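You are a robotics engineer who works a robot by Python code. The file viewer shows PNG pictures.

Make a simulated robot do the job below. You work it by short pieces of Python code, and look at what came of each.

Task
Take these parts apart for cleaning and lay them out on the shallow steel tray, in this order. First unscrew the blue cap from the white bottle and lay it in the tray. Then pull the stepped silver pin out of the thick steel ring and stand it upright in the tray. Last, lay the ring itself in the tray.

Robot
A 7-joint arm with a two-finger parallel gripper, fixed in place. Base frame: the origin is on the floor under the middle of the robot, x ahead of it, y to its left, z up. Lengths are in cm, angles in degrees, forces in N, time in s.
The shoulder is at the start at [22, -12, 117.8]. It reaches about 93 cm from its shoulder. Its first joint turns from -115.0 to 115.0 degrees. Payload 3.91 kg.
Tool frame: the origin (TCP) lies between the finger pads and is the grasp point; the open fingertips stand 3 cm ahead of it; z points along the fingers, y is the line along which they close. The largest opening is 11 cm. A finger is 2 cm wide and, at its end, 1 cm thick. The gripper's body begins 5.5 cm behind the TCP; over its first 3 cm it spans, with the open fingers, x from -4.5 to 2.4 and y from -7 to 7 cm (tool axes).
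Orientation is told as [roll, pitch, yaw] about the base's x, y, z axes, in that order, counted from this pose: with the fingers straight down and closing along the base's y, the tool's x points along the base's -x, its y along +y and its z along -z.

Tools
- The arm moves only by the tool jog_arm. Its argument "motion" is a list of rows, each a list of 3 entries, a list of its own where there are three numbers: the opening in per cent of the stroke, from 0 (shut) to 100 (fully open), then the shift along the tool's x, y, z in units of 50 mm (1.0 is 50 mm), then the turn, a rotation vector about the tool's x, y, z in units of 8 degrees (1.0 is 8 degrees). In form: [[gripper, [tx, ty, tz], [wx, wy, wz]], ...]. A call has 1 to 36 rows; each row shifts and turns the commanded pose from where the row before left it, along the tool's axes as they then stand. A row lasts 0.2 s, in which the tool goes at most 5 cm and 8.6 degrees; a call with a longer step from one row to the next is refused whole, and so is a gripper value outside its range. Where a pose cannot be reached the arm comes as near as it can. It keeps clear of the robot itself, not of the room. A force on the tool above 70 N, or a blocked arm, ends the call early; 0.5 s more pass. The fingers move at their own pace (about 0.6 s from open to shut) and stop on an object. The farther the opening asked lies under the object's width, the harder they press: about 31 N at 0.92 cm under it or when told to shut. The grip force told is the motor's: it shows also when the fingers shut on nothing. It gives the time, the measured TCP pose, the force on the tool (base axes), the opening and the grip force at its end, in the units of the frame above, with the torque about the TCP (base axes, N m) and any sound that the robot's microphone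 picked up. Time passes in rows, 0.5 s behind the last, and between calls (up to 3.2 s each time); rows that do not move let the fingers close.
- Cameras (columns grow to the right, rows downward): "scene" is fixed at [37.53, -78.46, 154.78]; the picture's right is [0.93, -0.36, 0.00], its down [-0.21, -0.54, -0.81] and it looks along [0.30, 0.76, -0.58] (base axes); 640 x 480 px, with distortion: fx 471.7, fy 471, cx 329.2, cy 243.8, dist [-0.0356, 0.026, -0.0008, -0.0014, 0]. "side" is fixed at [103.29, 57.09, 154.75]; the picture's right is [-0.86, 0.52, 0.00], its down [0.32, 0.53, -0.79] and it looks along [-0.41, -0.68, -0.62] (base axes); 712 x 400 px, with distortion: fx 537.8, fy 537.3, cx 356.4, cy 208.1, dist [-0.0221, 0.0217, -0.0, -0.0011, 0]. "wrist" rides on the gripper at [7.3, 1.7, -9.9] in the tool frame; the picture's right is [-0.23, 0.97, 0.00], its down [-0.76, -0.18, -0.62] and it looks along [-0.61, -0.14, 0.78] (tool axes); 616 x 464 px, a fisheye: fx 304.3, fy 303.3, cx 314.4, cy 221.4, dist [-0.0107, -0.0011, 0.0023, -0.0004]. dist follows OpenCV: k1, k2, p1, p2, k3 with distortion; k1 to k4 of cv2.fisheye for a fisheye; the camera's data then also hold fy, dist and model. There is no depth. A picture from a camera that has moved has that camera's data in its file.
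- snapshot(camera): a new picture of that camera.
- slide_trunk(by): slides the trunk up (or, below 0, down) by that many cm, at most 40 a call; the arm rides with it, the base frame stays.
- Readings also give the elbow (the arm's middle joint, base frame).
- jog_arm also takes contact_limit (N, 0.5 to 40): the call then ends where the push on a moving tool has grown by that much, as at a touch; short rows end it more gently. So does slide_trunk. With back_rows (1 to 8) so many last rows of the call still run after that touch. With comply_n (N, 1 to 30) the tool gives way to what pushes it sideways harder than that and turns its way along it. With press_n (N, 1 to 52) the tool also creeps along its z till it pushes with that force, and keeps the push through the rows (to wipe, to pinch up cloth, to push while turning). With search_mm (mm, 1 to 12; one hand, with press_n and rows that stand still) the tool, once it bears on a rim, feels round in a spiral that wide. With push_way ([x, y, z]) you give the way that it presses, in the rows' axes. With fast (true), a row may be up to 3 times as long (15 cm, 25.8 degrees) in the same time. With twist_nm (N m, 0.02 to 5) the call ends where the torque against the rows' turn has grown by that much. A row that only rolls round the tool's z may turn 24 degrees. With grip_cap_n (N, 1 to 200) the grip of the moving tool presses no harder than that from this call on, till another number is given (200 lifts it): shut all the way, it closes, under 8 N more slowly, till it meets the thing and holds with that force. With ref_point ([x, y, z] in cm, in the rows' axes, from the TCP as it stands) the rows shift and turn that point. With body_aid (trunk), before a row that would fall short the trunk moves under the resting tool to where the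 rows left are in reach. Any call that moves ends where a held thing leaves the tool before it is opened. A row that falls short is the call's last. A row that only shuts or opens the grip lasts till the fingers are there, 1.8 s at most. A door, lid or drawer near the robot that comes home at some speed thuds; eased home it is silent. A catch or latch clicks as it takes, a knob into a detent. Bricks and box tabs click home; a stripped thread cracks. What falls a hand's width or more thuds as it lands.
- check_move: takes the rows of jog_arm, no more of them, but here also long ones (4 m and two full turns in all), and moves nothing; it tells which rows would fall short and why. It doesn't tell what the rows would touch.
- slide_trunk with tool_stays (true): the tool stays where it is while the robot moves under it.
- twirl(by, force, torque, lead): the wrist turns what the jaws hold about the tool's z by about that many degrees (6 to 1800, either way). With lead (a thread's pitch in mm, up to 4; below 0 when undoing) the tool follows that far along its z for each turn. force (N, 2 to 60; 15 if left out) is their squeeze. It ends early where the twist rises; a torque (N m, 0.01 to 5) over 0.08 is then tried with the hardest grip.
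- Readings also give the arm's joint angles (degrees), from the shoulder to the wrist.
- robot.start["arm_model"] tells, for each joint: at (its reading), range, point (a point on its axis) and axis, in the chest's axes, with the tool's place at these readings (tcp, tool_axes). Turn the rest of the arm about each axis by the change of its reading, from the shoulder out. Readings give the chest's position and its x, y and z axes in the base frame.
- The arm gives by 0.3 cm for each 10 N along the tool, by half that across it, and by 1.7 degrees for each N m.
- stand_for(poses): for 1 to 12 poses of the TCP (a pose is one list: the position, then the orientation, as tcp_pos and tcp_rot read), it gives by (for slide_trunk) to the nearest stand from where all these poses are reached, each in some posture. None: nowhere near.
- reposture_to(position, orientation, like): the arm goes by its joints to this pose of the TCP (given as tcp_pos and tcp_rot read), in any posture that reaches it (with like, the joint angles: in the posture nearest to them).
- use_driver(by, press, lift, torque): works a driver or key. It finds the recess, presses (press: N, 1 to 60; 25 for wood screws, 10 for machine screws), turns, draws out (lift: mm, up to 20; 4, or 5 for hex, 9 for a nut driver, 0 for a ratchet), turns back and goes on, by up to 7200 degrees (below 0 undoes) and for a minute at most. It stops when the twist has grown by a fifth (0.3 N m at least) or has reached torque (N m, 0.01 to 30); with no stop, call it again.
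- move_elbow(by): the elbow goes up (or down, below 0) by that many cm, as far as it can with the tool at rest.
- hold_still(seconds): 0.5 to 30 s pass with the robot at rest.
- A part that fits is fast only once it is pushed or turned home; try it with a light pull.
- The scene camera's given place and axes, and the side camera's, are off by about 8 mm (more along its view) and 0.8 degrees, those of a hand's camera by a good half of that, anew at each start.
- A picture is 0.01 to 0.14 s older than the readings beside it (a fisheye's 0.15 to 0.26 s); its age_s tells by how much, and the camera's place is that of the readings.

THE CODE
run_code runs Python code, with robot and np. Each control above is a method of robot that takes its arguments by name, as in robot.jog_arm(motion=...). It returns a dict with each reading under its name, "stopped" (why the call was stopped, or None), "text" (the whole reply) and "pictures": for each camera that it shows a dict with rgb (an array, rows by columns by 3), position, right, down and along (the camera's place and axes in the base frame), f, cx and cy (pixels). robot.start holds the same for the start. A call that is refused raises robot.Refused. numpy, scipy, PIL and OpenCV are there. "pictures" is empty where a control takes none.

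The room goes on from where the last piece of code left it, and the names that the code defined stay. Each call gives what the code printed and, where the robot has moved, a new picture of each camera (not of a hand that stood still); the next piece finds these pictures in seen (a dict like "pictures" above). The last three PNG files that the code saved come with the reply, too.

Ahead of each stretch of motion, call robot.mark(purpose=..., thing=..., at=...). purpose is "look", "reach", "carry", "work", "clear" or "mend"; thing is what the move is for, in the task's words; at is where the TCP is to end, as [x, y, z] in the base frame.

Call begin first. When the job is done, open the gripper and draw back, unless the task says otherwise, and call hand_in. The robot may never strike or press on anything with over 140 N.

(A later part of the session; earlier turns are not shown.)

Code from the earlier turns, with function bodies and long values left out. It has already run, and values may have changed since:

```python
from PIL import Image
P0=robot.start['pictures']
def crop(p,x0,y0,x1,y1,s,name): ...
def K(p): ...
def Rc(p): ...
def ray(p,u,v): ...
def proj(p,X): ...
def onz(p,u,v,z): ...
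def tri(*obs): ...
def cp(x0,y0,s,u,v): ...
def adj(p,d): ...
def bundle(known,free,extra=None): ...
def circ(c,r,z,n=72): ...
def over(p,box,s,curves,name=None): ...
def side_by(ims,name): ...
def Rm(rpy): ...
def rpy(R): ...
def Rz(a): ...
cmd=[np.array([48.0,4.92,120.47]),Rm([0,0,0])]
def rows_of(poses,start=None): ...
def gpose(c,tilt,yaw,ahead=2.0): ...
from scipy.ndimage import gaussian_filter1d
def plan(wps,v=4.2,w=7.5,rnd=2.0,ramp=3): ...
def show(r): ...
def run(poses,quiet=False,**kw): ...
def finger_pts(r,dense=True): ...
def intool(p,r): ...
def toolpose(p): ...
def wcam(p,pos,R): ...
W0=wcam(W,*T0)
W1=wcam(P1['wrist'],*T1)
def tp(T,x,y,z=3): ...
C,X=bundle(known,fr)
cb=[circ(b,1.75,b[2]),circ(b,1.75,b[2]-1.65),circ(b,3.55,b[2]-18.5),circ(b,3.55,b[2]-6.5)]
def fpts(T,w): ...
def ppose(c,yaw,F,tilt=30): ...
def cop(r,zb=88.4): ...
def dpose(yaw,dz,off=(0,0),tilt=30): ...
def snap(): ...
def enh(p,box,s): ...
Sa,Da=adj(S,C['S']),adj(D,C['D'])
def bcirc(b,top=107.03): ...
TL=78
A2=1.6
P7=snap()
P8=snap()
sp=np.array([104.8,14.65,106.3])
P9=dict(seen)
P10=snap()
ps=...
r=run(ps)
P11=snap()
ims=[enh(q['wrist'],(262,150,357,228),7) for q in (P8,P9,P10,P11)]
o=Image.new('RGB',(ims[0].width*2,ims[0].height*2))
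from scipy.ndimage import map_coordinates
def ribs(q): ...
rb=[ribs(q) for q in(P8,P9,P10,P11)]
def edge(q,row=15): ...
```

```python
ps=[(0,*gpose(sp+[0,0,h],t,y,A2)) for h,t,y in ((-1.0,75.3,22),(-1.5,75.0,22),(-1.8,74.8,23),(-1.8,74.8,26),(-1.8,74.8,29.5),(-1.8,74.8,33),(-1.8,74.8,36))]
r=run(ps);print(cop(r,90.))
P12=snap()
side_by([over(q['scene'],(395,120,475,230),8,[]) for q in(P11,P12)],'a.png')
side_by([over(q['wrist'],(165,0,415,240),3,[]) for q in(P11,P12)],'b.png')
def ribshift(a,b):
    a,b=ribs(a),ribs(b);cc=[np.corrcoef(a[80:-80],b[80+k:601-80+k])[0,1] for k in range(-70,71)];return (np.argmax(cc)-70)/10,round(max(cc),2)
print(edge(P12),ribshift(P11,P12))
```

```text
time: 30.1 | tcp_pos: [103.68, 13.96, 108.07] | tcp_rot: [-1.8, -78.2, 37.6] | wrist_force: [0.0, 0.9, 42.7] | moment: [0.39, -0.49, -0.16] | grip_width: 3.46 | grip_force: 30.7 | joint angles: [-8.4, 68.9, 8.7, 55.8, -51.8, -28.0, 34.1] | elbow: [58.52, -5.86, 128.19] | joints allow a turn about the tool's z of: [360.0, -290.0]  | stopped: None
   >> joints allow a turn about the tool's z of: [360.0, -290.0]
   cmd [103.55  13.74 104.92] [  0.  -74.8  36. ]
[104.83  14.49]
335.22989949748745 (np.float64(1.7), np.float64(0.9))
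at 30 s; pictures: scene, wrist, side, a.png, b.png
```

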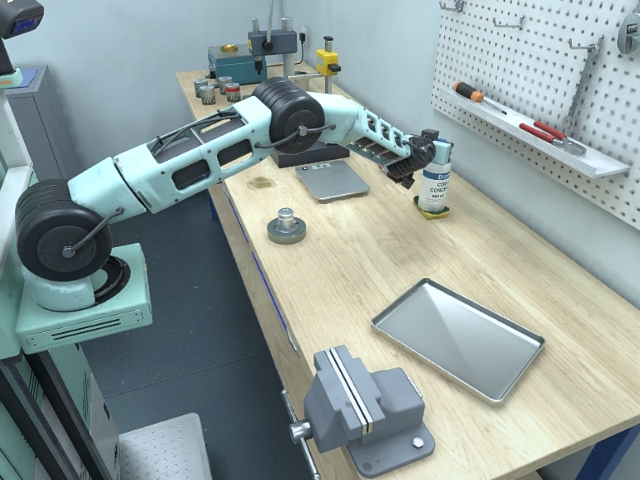

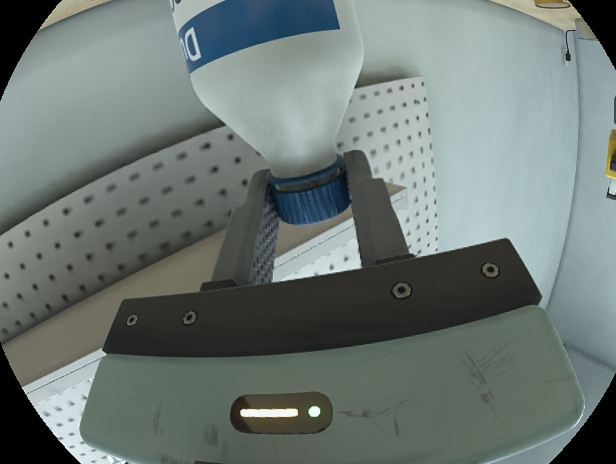

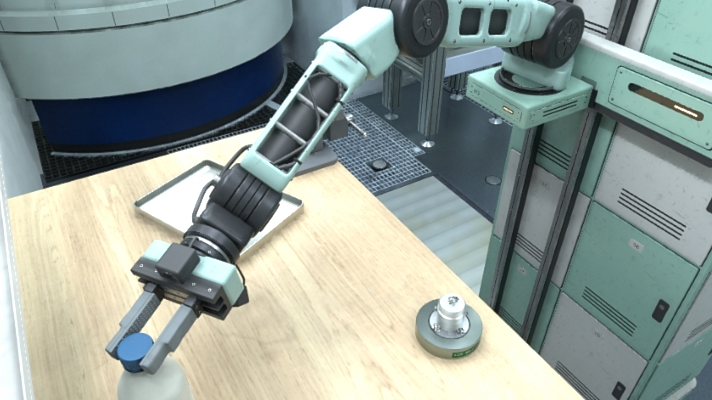

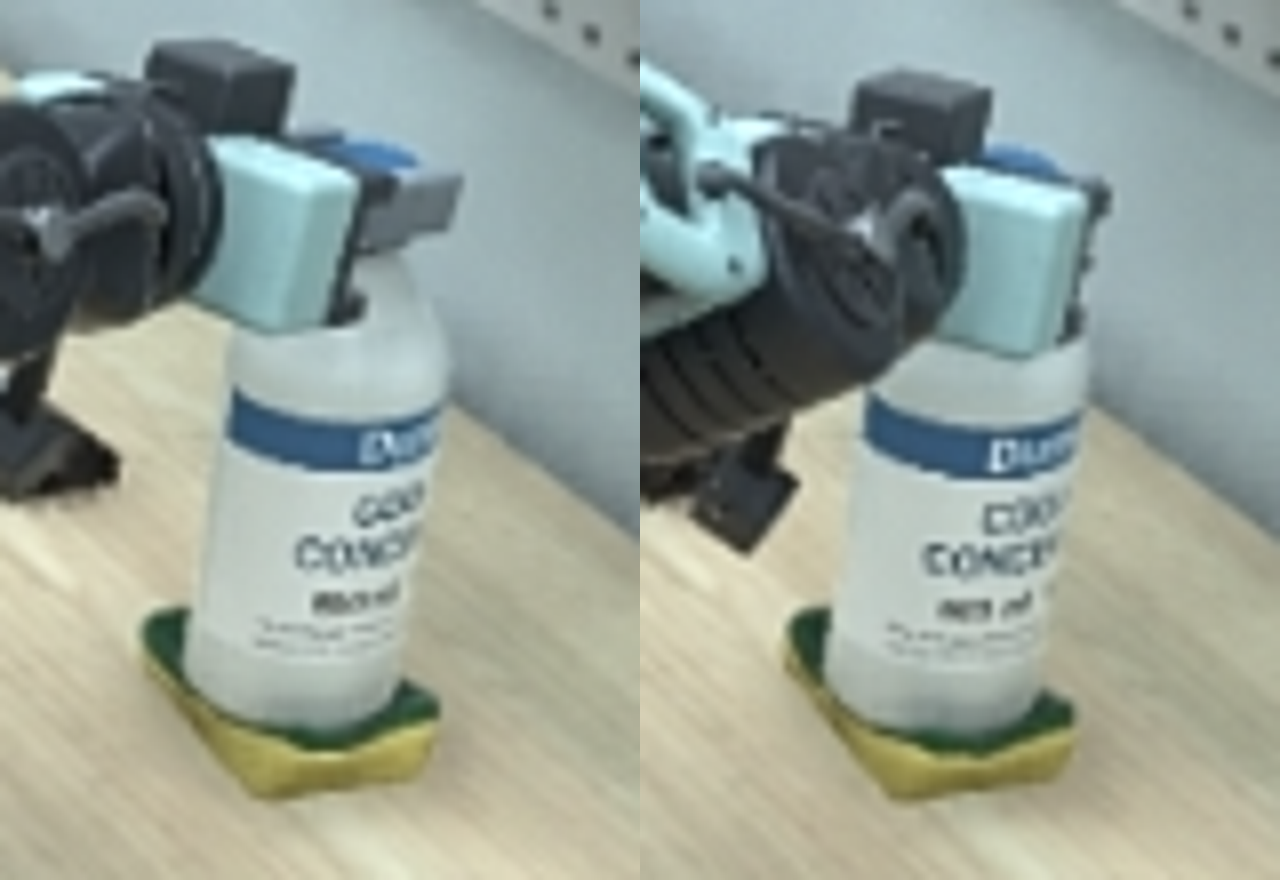

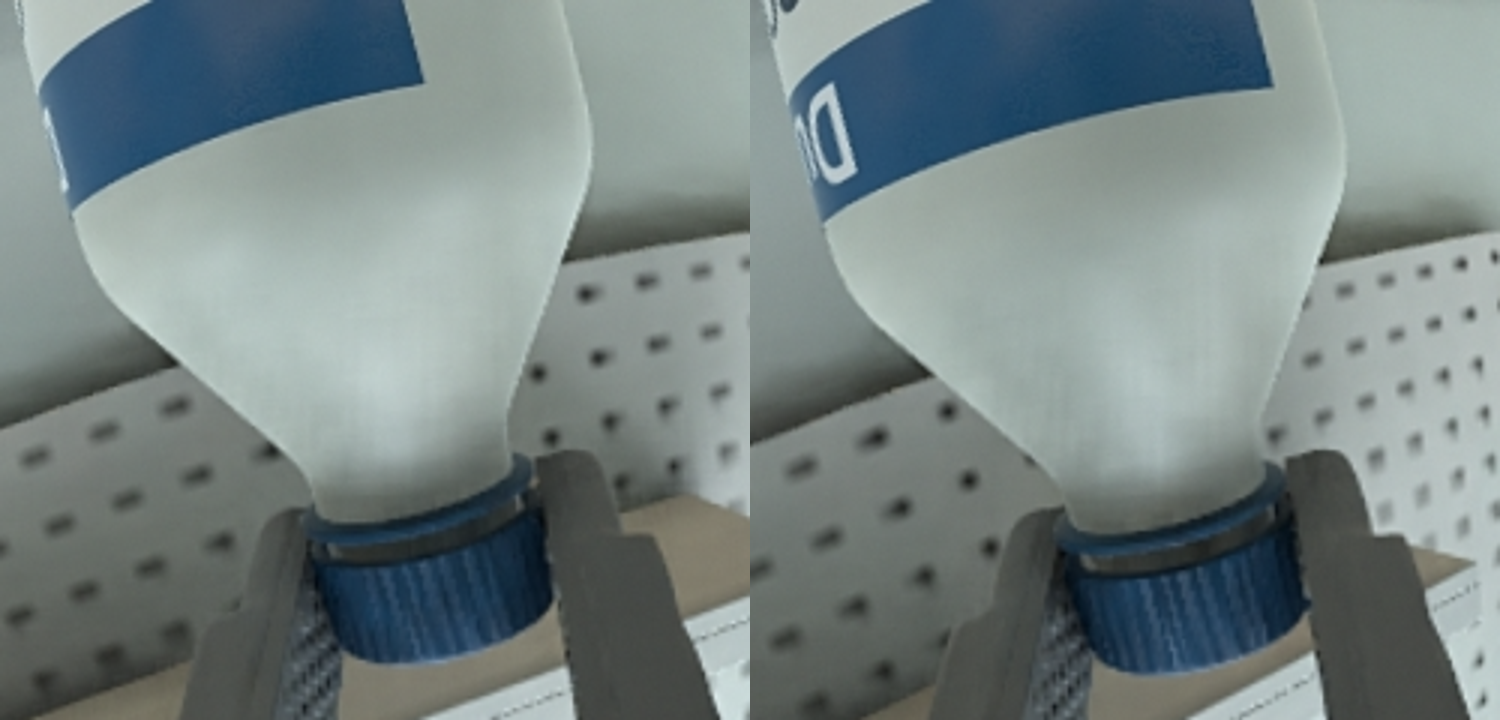

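```python
c3=np.array([98.02,-5.47,106.15]); Y3=-8
robot.mark(purpose='carry',thing='white bottle',at=[float(v) for v in gpose(c3,TL,Y3,A2)[0]])
ps=[(0,*gpose(sp+[0,0,h],t,y,A2)) for h,t,y in ((-1.2,75.3,36),(-0.2,76,35.5),(1.0,77,34),(2.2,77.8,32),(3.4,78,30),(4.5,78,28))]
save=list(cmd);cmd[:]=ps[-1][1:]
ps+=plan([(0,*gpose(sp+[-1,-3,5.3],TL,22,A2)),(0,*gpose(c3+[0,0,5.0],TL,Y3,A2)),(0,*gpose(c3+[0,0,.8],TL,Y3,A2))],v=2.6,rnd=1.3,ramp=2)
cmd[:]=save
ps+=[(0,*gpose(c3+[0,0,h],t,Y3,A2)) for h,t in ((.35,78),(0,78),(-.5,77.6),(-1.1,77.1),(-1.6,76.7),(-1.6,76.7),(-1.6,76.7))]
print(len(ps),robot.check_move(motion=rows_of(ps))['text'])
r=run(ps);print(cop(r))
P13=snap()
side_by([over(adj(P13['scene'],C['S']),(425,150,485,270),8,cb),over(adj(P13['side'],C['D']),(125,190,215,345),6,cb)],'a.png')
```

```text
25 every row is in reach
time: 35.5 | tcp_pos: [96.47, -5.16, 107.94] | tcp_rot: [3.9, -80.4, -12.0] | wrist_force: [0.4, -1.0, 47.3] | mean force: [-0.01, -0.99, 46.61] | moment: [-0.01, -0.71, 0.02] | grip_width: 3.46 | grip_force: 30.5 | joint angles: [-24.2, 56.3, -20.9, 91.6, 24.0, -42.9, 3.8] | elbow: [53.22, 0.78, 136.35] | joints allow a turn about the tool's z of: [280.0, -230.0]  | stopped: None
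   >> mean force: [-0.01, -0.99, 46.61]
   >> joints allow a turn about the tool's z of: [280.0, -230.0]
   cmd [ 96.48  -5.25 104.92] [ -0.  -76.7  -8. ]
[98.   -4.77]
at 35 s; pictures: scene, wrist, side, a.png
```

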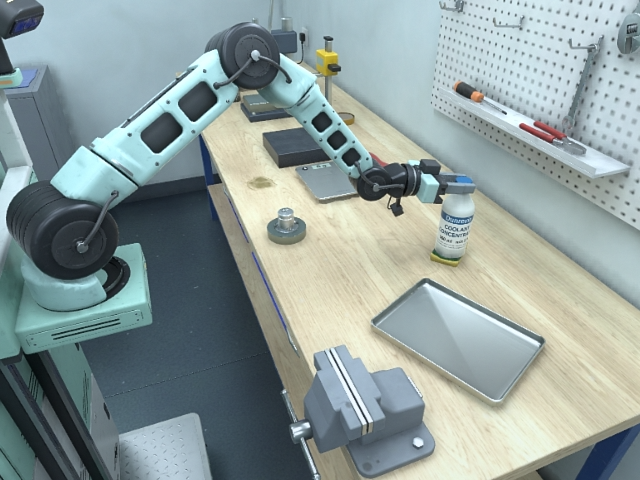

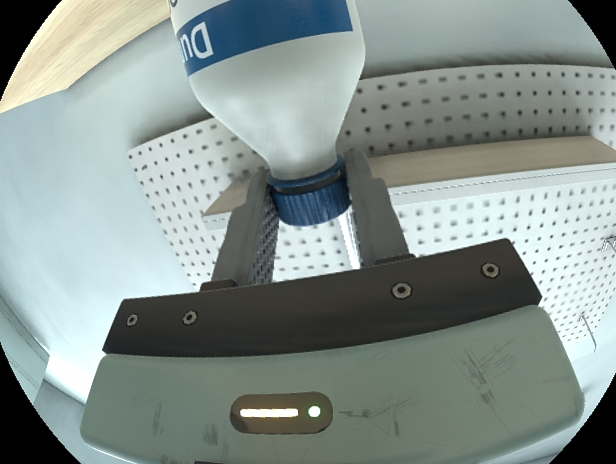

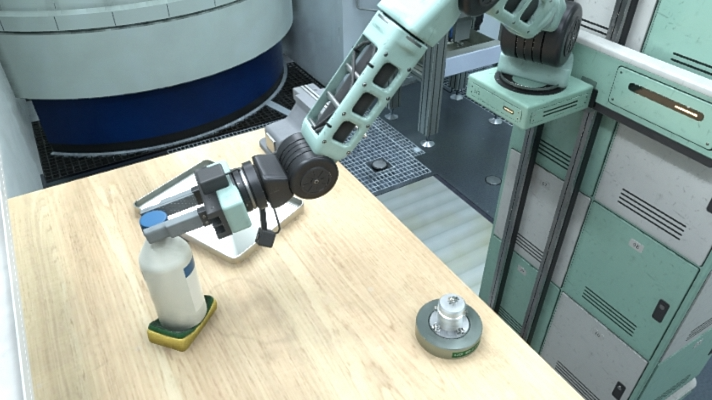

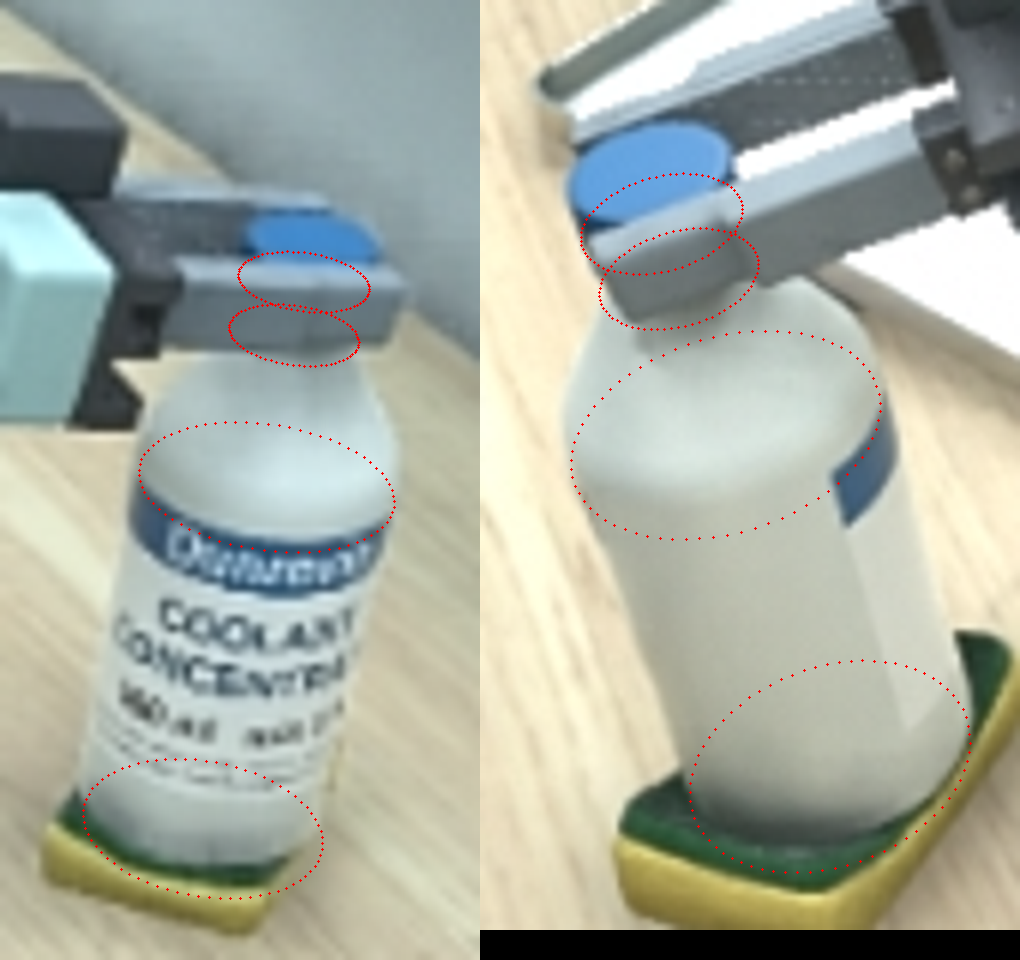

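```python
robot.mark(purpose='mend',thing='sponge',at=[float(v) for v in gpose(c3+[0,0,4.6],TL,Y3,A2)[0]])
ps=[(0,*gpose(c3+[0,0,h],t,Y3,A2)) for h,t in ((-1,76.9),(0,77.2),(1.2,77.6),(2.4,78),(3.4,78),(4.2,78),(4.6,78),(4.6,78),(4.6,78),(4.6,78),(4.6,78))]
r=run(ps)
P14=snap()
side_by([over(P14['scene'],(420,215,485,280),11,[]),over(P14['side'],(130,270,230,360),8,[])],'a.png')
```

```text
time: 37.7 | tcp_pos: [96.26, -5.03, 111.4] | tcp_rot: [0.1, -77.9, -8.3] | wrist_force: [0.1, 0.5, -4.4] | mean force: [-0.19, 0.03, -3.4] | moment: [0.0, 0.05, 0.01] | grip_width: 3.46 | grip_force: 30.7 | joint angles: [-24.9, 51.1, -21.7, 93.1, 24.0, -37.0, 1.4] | elbow: [51.8, 0.06, 139.29] | joints allow a turn about the tool's z of: [290.0, -260.0]  | stopped: None
   >> mean force: [-0.19, 0.03, -3.4]
   >> joints allow a turn about the tool's z of: [290.0, -260.0]
   cmd [ 96.47  -5.25 111.08] [  0. -78.  -8.]
at 38 s; pictures: scene, wrist, side, a.png
```

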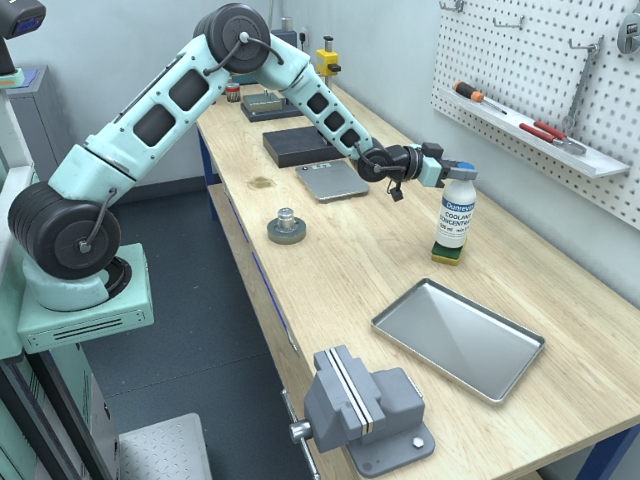

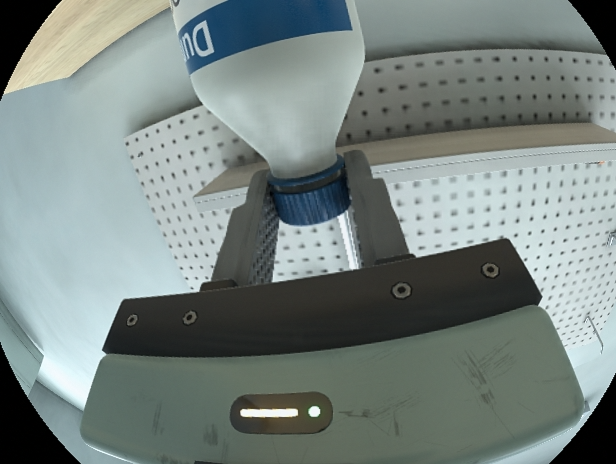

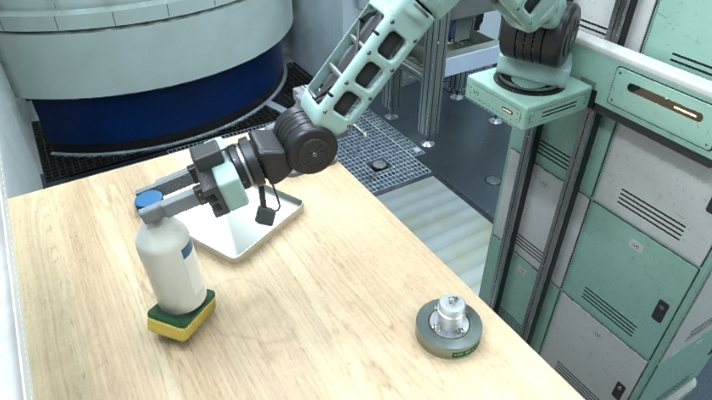

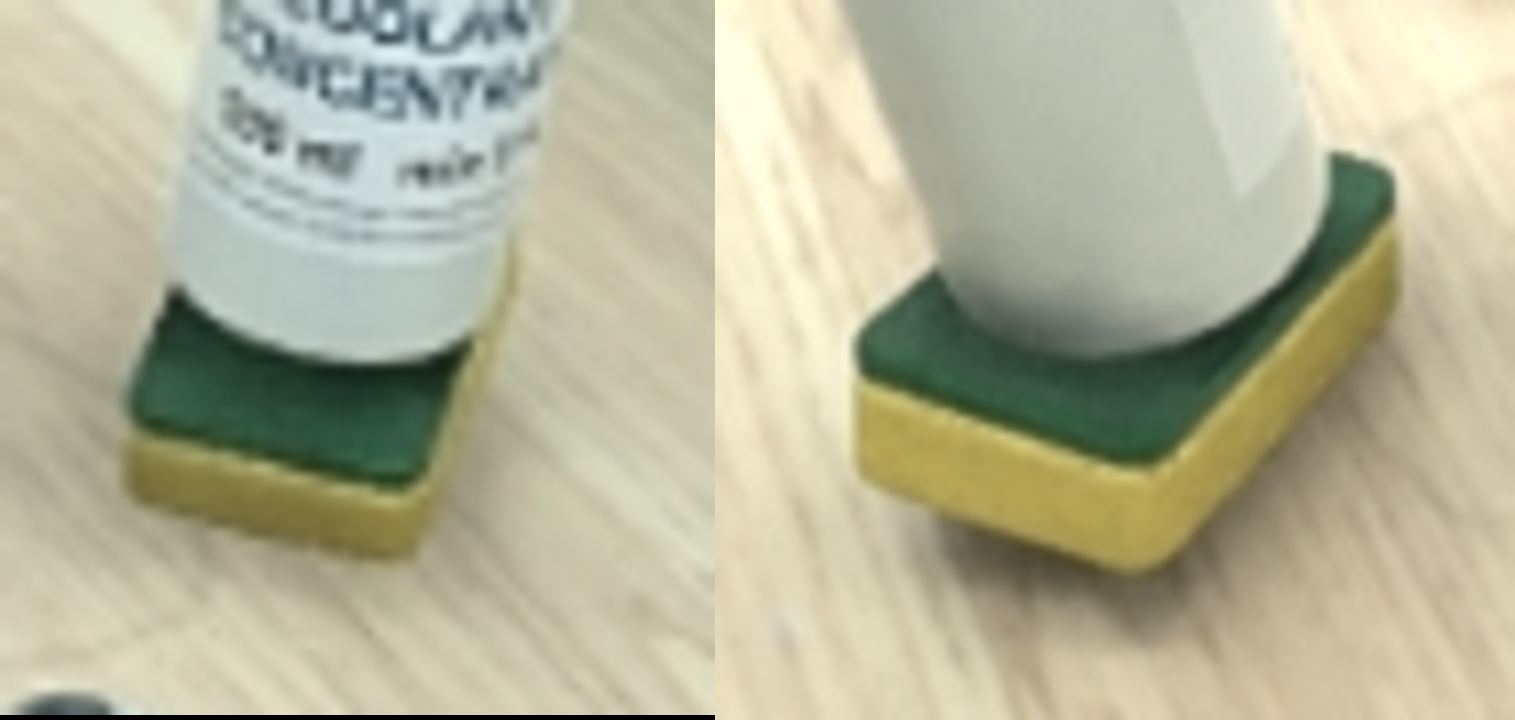

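```python
W0a=adj(W0,C['W'])
print('scale button',tri((Sa,*cp(170,0,5,675,841)),(W0a,*cp(100,110,3,1350,276))))
print('scale corner',tri((Sa,*cp(170,0,5,622,840)),(W0a,*cp(100,110,3,1374,238))))
for z in(89.8,90.3):
  print(z,[onz(Sa,*cp(170,0,5,*q),z).round(1) for q in ((622,840),(880,802),(1005,946),(745,998))])
print('scale foot',onz(Sa,*cp(170,0,5,755,1018),87.9),onz(Sa,*cp(170,0,5,992,972),87.9))
print('granite',[onz(Sa,*cp(170,0,5,*q),87.9).round(1) for q in ((545,840),(897,782),(467,725))])
S14,D14=adj(P14['scene'],C['S']),adj(P14['side'],C['D'])
print('sponge',tri((S14,*cp(420,215,11,128,410)),(D14,*cp(130,270,8,1400-715,175))))
print(onz(S14,*cp(420,215,11,125,500),88.2),onz(S14,*cp(420,215,11,415,565),88.2))
crop(P14['scene'],280,130,400,215,10,'a.png')
crop(P0['wrist'],480,150,616,290,7,'b.png')
crop(P14['side'],140,280,225,350,14,'c.png')
```

```text
scale button (array([79.71, 48.87, 89.47]), [0.05, 0.05])
scale corner (array([76.72, 50.41, 89.39]), [0.03, 0.03])
89.8 [array([76.5, 49.6, 89.8]), array([93.8, 48.9, 89.8]), array([93. , 28.5, 89.8]), array([76.8, 28.2, 89.8])]
90.3 [array([76.2, 48.7, 90.3]), array([93.4, 48. , 90.3]), array([92.5, 27.6, 90.3]), array([76.5, 27.4, 90.3])]
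scale foot [77.63931481 28.97947149 87.9       ] [92.47566613 28.97718763 87.9       ]
granite [array([73. , 55.2, 87.9]), array([97.7, 55.1, 87.9]), array([73. , 74.9, 87.9])]
sponge (array([92.21, -5.88, 90.71]), [0.02, 0.02])
[92.50188676 -5.85186608 88.2       ] [ 97.05588911 -10.07818511  88.2       ]
at 38 s; pictures: a.png, b.png, c.png
```

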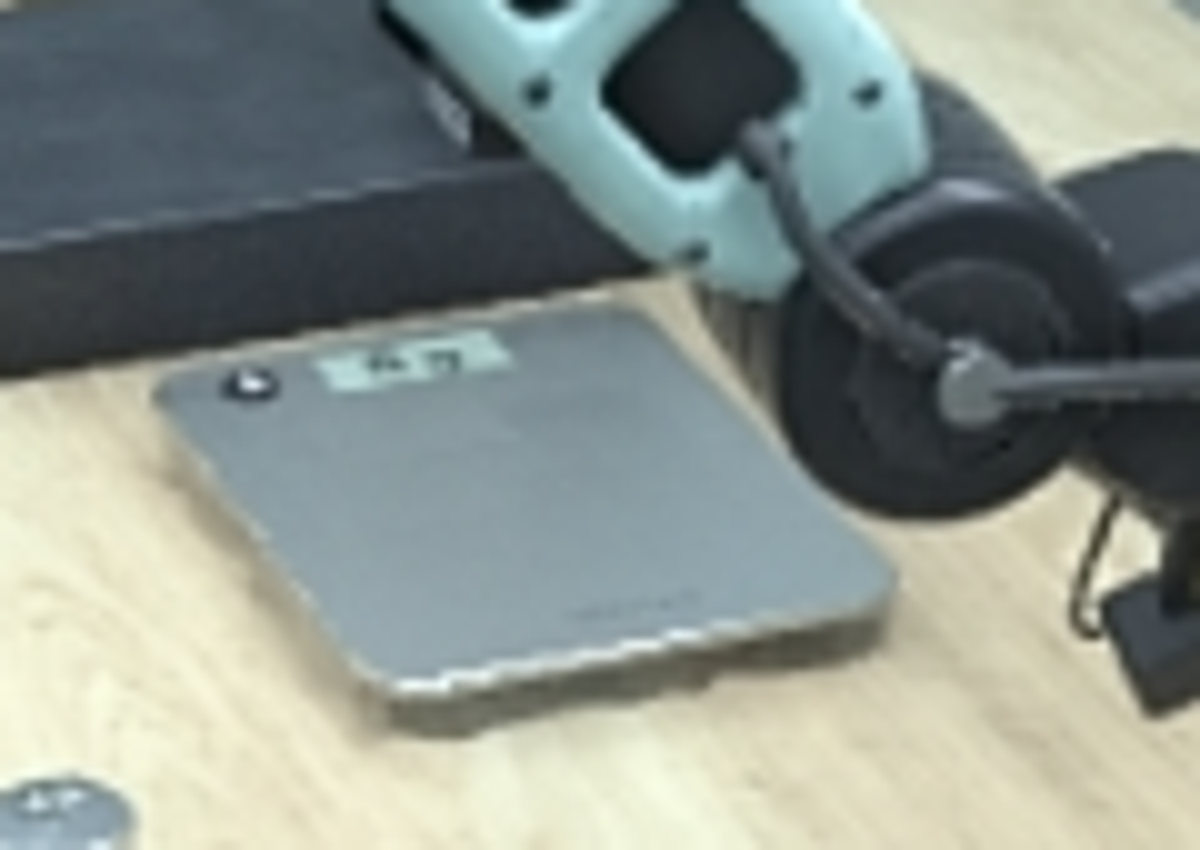

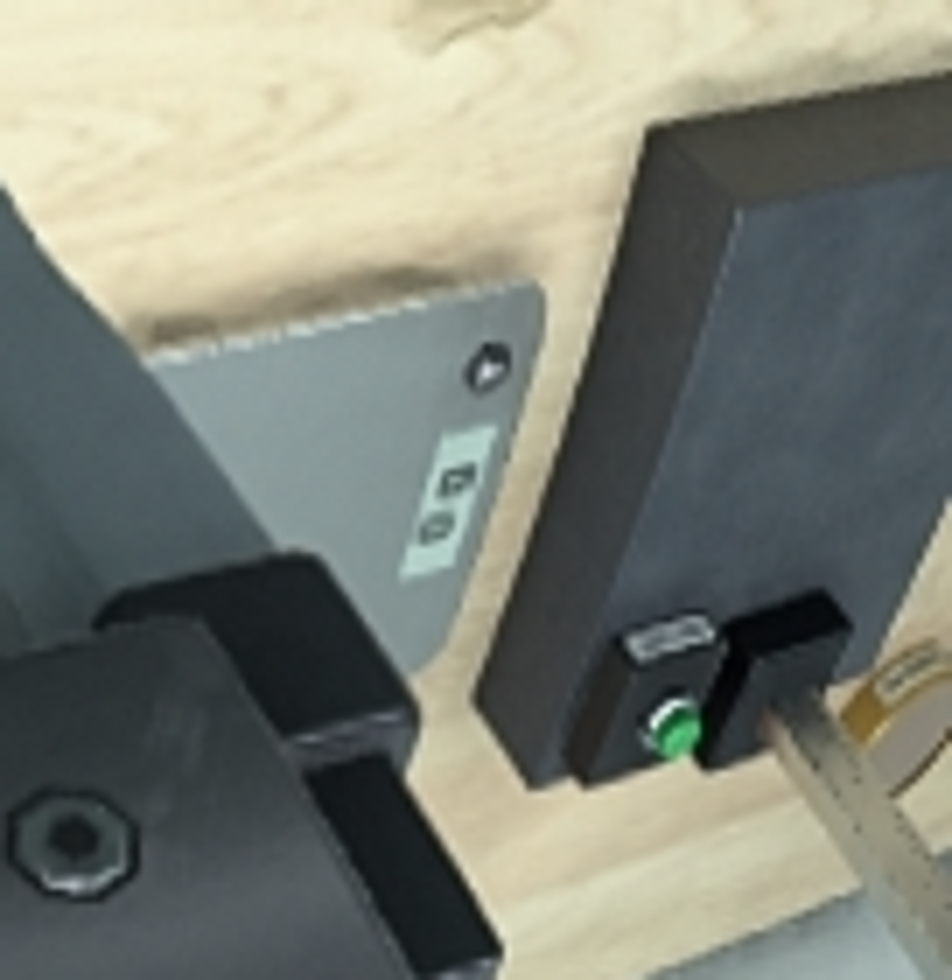

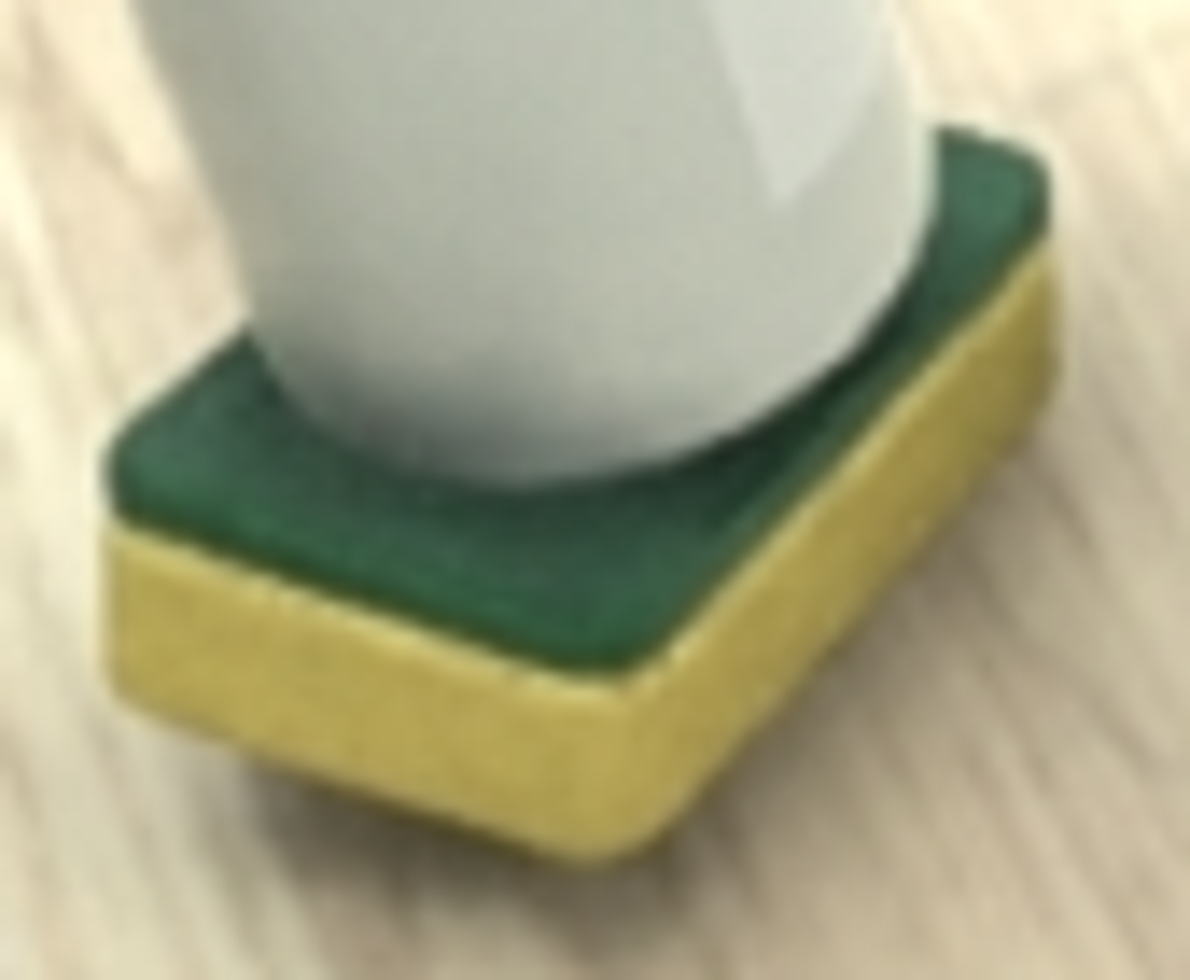

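```python
zb=106.1
robot.mark(purpose='mend',thing='sponge',at=[float(v) for v in gpose([85.5,28,zb+2.8],TL,10,A2)[0]])
ps=plan([(0,*gpose([86,12,zb+4.3],TL,8,A2)),(0,*gpose([85.5,19,zb+3.2],TL,10,A2)),(0,*gpose([85.5,22,zb+2.7],TL,10,A2))],v=2.4,rnd=3,ramp=3)
ps+=[ps[-1]]*3
print(len(ps),robot.check_move(motion=rows_of(ps))['text'])
r=run(ps)
P15=snap()
crop(P15['scene'],290,130,400,240,9,'a.png')
```

```text
19 every row is in reach
time: 41.7 | tcp_pos: [83.7, 21.75, 109.54] | tcp_rot: [-4.5, -78.1, 14.5] | wrist_force: [0.2, -2.7, 1.2] | mean force: [-0.04, -2.9, 1.69] | moment: [-0.62, -0.03, -0.06] | grip_width: 3.46 | grip_force: 31.4 | joint angles: [-47.2, 48.9, -15.6, 100.8, 33.6, -45.4, -7.6] | elbow: [43.78, 9.92, 140.28] | joints allow a turn about the tool's z of: [280.0, -310.0]  | stopped: None
   >> mean force: [-0.04, -2.9, 1.69]
   >> joints allow a turn about the tool's z of: [280.0, -310.0]
   cmd [ 83.96  21.73 109.13] [  0. -78.  10.]
at 42 s; pictures: scene, wrist, side, a.png
```

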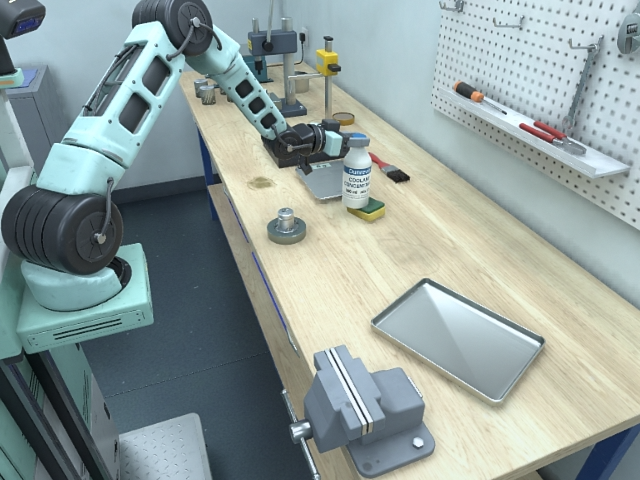

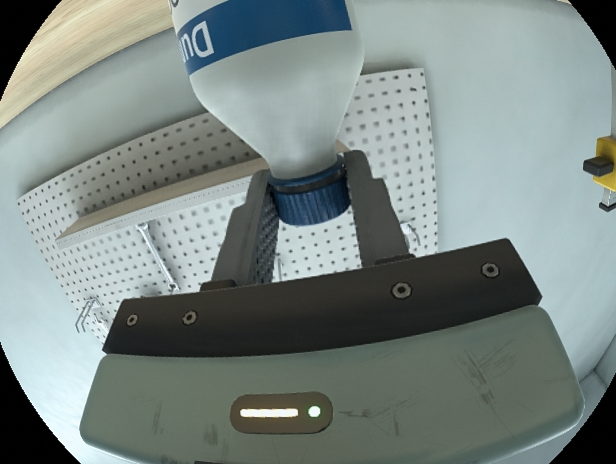

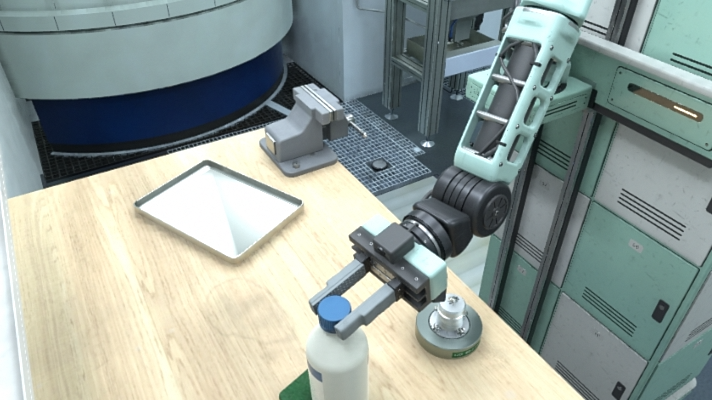

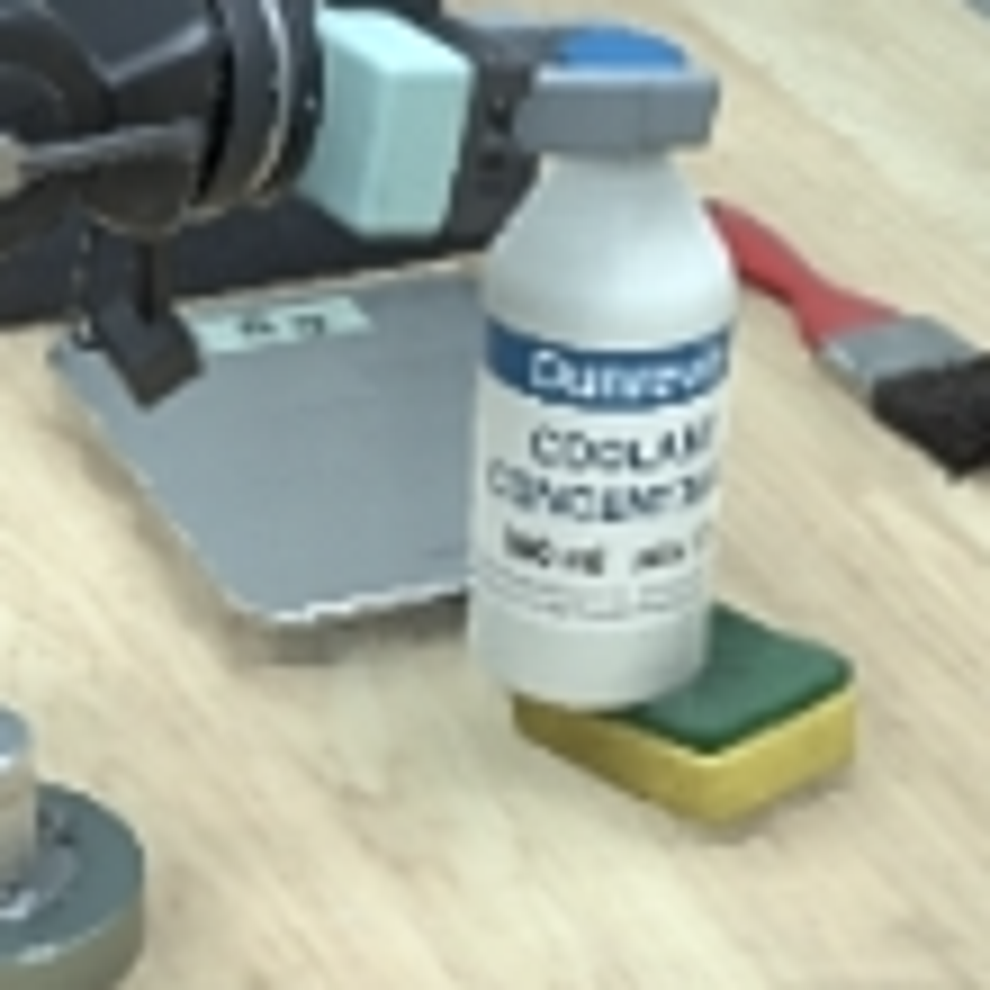

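```python
S15,D15=adj(P15['scene'],C['S']),adj(P15['side'],C['D'])
print([onz(S15,*cp(290,130,9,*q),90.7).round(1) for q in ((712,738),(858,660),(718,602))],[onz(S15,*cp(290,130,9,*q),88.0).round(1) for q in ((722,830),(858,745),(513,735))])
print(tri((S15,*cp(290,130,9,855,660)),(D15,279,393)))
bc=[85.3,21.8]
over(S15,(330,180,400,235),14,[circ(bc,3.55,90.7)],'a.png')
over(D15,(260,340,380,400),8,[circ(bc,3.55,90.7)],'b.png')
```

```text
[array([86.3, 15.8, 90.7]), array([92.4, 18.3, 90.7]), array([89.9, 23.1, 90.7])] [array([86.4, 14.9, 88. ]), array([92.3, 17.8, 88. ]), array([82.7, 22.1, 88. ])]
(array([91.29, 16.66, 91.82]), [0.05, 0.05])
at 42 s; pictures: a.png, b.png
```

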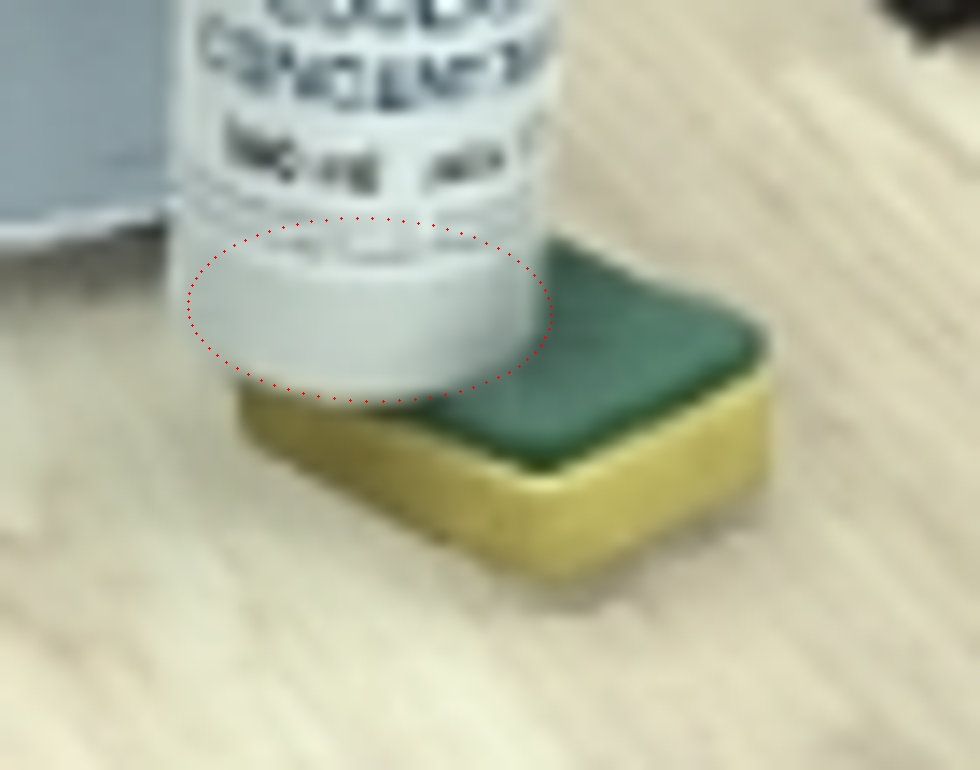

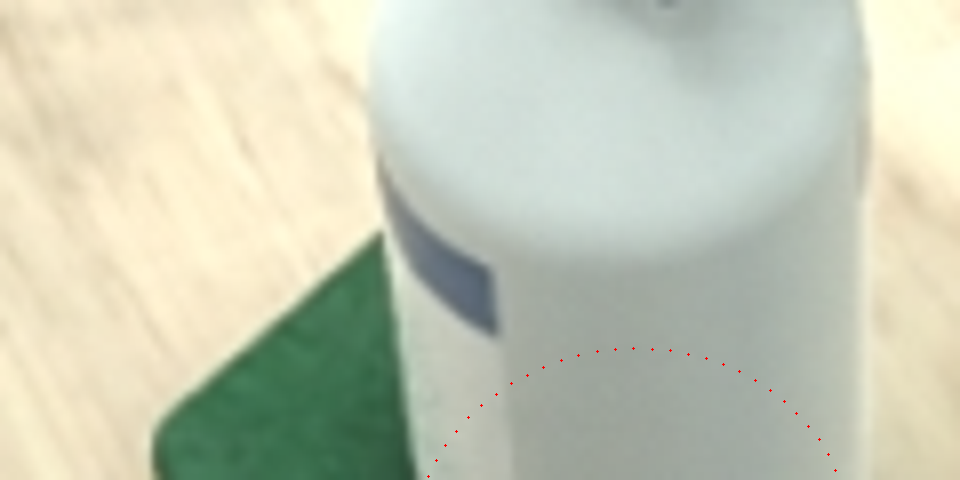

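```python
ps=[(0,*gpose([85.5,y,zb+h],TL,10,A2)) for y,h in ((22.3,3.0),(23,3.15),(24,3.2),(25,3.2),(25.9,3.2),(26.7,3.2),(27.3,3.2),(27.6,3.2))]
ps+=[ps[-1]]*3
r=run(ps)
P16=snap()
side_by([over(q['scene'],(290,140,400,235),6,[]) for q in(P15,P16)],'a.png')
```

```text
time: 44.0 | tcp_pos: [83.87, 27.6, 109.77] | tcp_rot: [-1.7, -77.6, 11.8] | wrist_force: [-1.5, -1.6, -1.5] | mean force: [-0.91, -1.93, -2.03] | moment: [-0.36, 0.16, -0.06] | grip_width: 3.46 | grip_force: 31.0 | joint angles: [-51.3, 51.8, -15.7, 92.5, 43.4, -41.1, -15.0] | elbow: [43.04, 12.45, 138.9] | joints allow a turn about the tool's z of: [280.0, -330.0]  | stopped: None
   >> mean force: [-0.91, -1.93, -2.03]
   >> joints allow a turn about the tool's z of: [280.0, -330.0]
   cmd [ 83.96  27.33 109.63] [  0. -78.  10.]
at 44 s; pictures: scene, wrist, side, a.png
```

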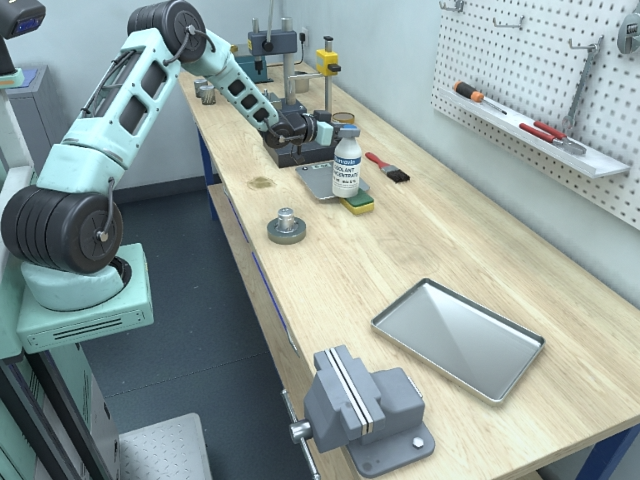

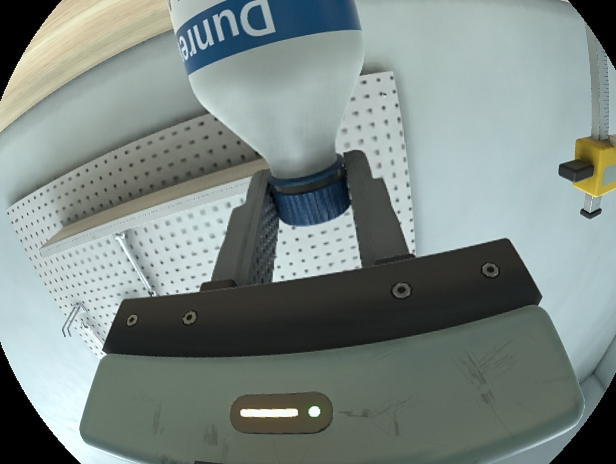

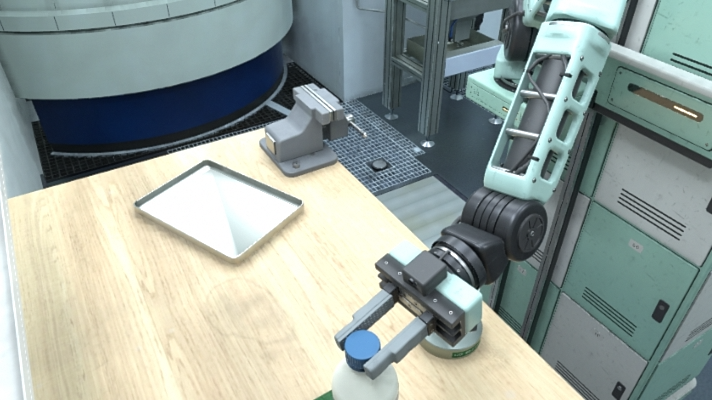

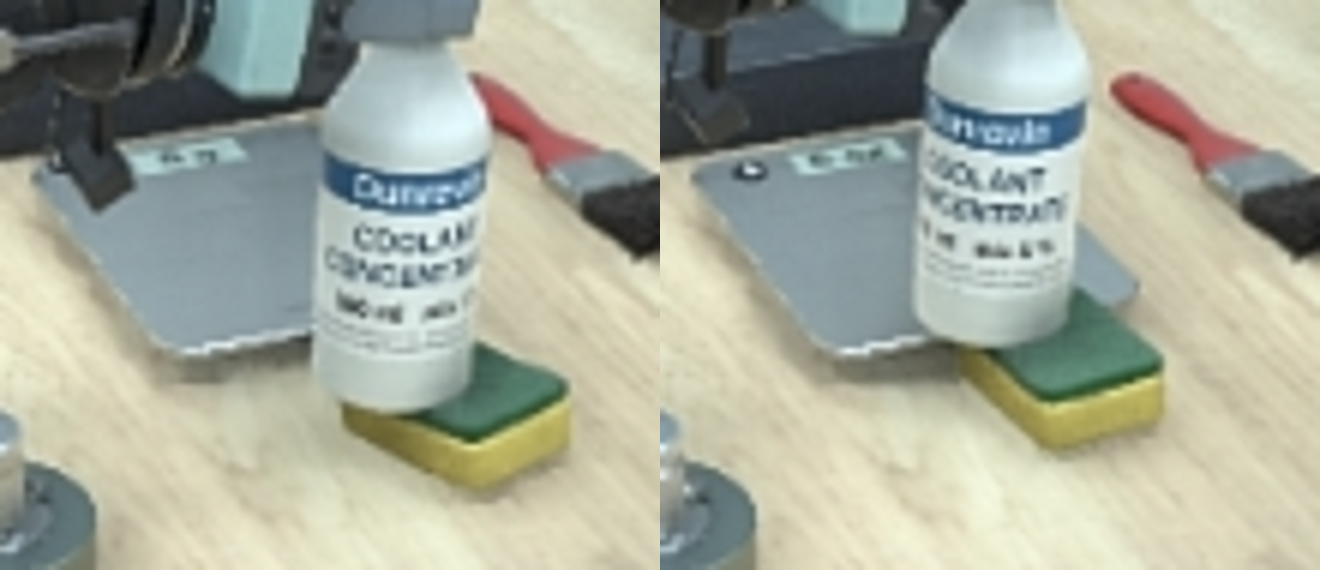

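```python
r=robot.hold_still(seconds=2);show(r)
P17=snap()
def azim(p,u,v,c,rad=3.55):
    o,d=ray(p,u,v);oc=o[:2]-np.array(c[:2]);a=d[:2]@d[:2];b_=oc@d[:2];t=(-b_-np.sqrt(b_*b_-a*(oc@oc-rad*rad)))/a;q=o+t*d
    return round(np.degrees(np.arctan2(q[1]-c[1],q[0]-c[0])),1),round(q[2],2)
print('orig corner',azim(adj(W1,C['W']),*cp(215,0,5,401,222),[97.98,-5.45]))
def capaxis(p):
    t,R=toolpose(p);return t+1.65*R[:,2]
print('P15 corner',azim(adj(P15['wrist'],C['W']),353,27,capaxis(P15['wrist'])),'D',azim(adj(P15['wrist'],C['W']),215,54,capaxis(P15['wrist'])))
print('P16 D',azim(adj(P16['wrist'],C['W']),275,33,capaxis(P16['wrist'])))
S17=adj(P17['scene'],C['S'])
over(S17,(320,170,390,225),14,[circ([85.4,27.7],3.55,91.3)],'a.png')
```

```text
time: 46.0 | tcp_pos: [83.89, 27.58, 109.77] | tcp_rot: [-1.5, -77.7, 11.5] | wrist_force: [0.8, -1.7, -2.5] | mean force: [-0.66, -1.86, -2.36] | moment: [-0.35, 0.19, -0.04] | grip_width: 3.46 | grip_force: 30.9 | joint angles: [-51.3, 51.8, -15.7, 92.5, 43.3, -41.2, -14.9] | elbow: [43.04, 12.45, 138.9]  | stopped: None
   >> mean force: [-0.66, -1.86, -2.36]
orig corner (np.float64(134.6), np.float64(99.58))
P15 corner (np.float64(131.1), np.float64(102.42)) D (np.float64(-143.2), np.float64(102.39))
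P16 D (np.float64(-179.2), np.float64(102.73))
at 46 s; pictures: scene, wrist, side, a.png
```

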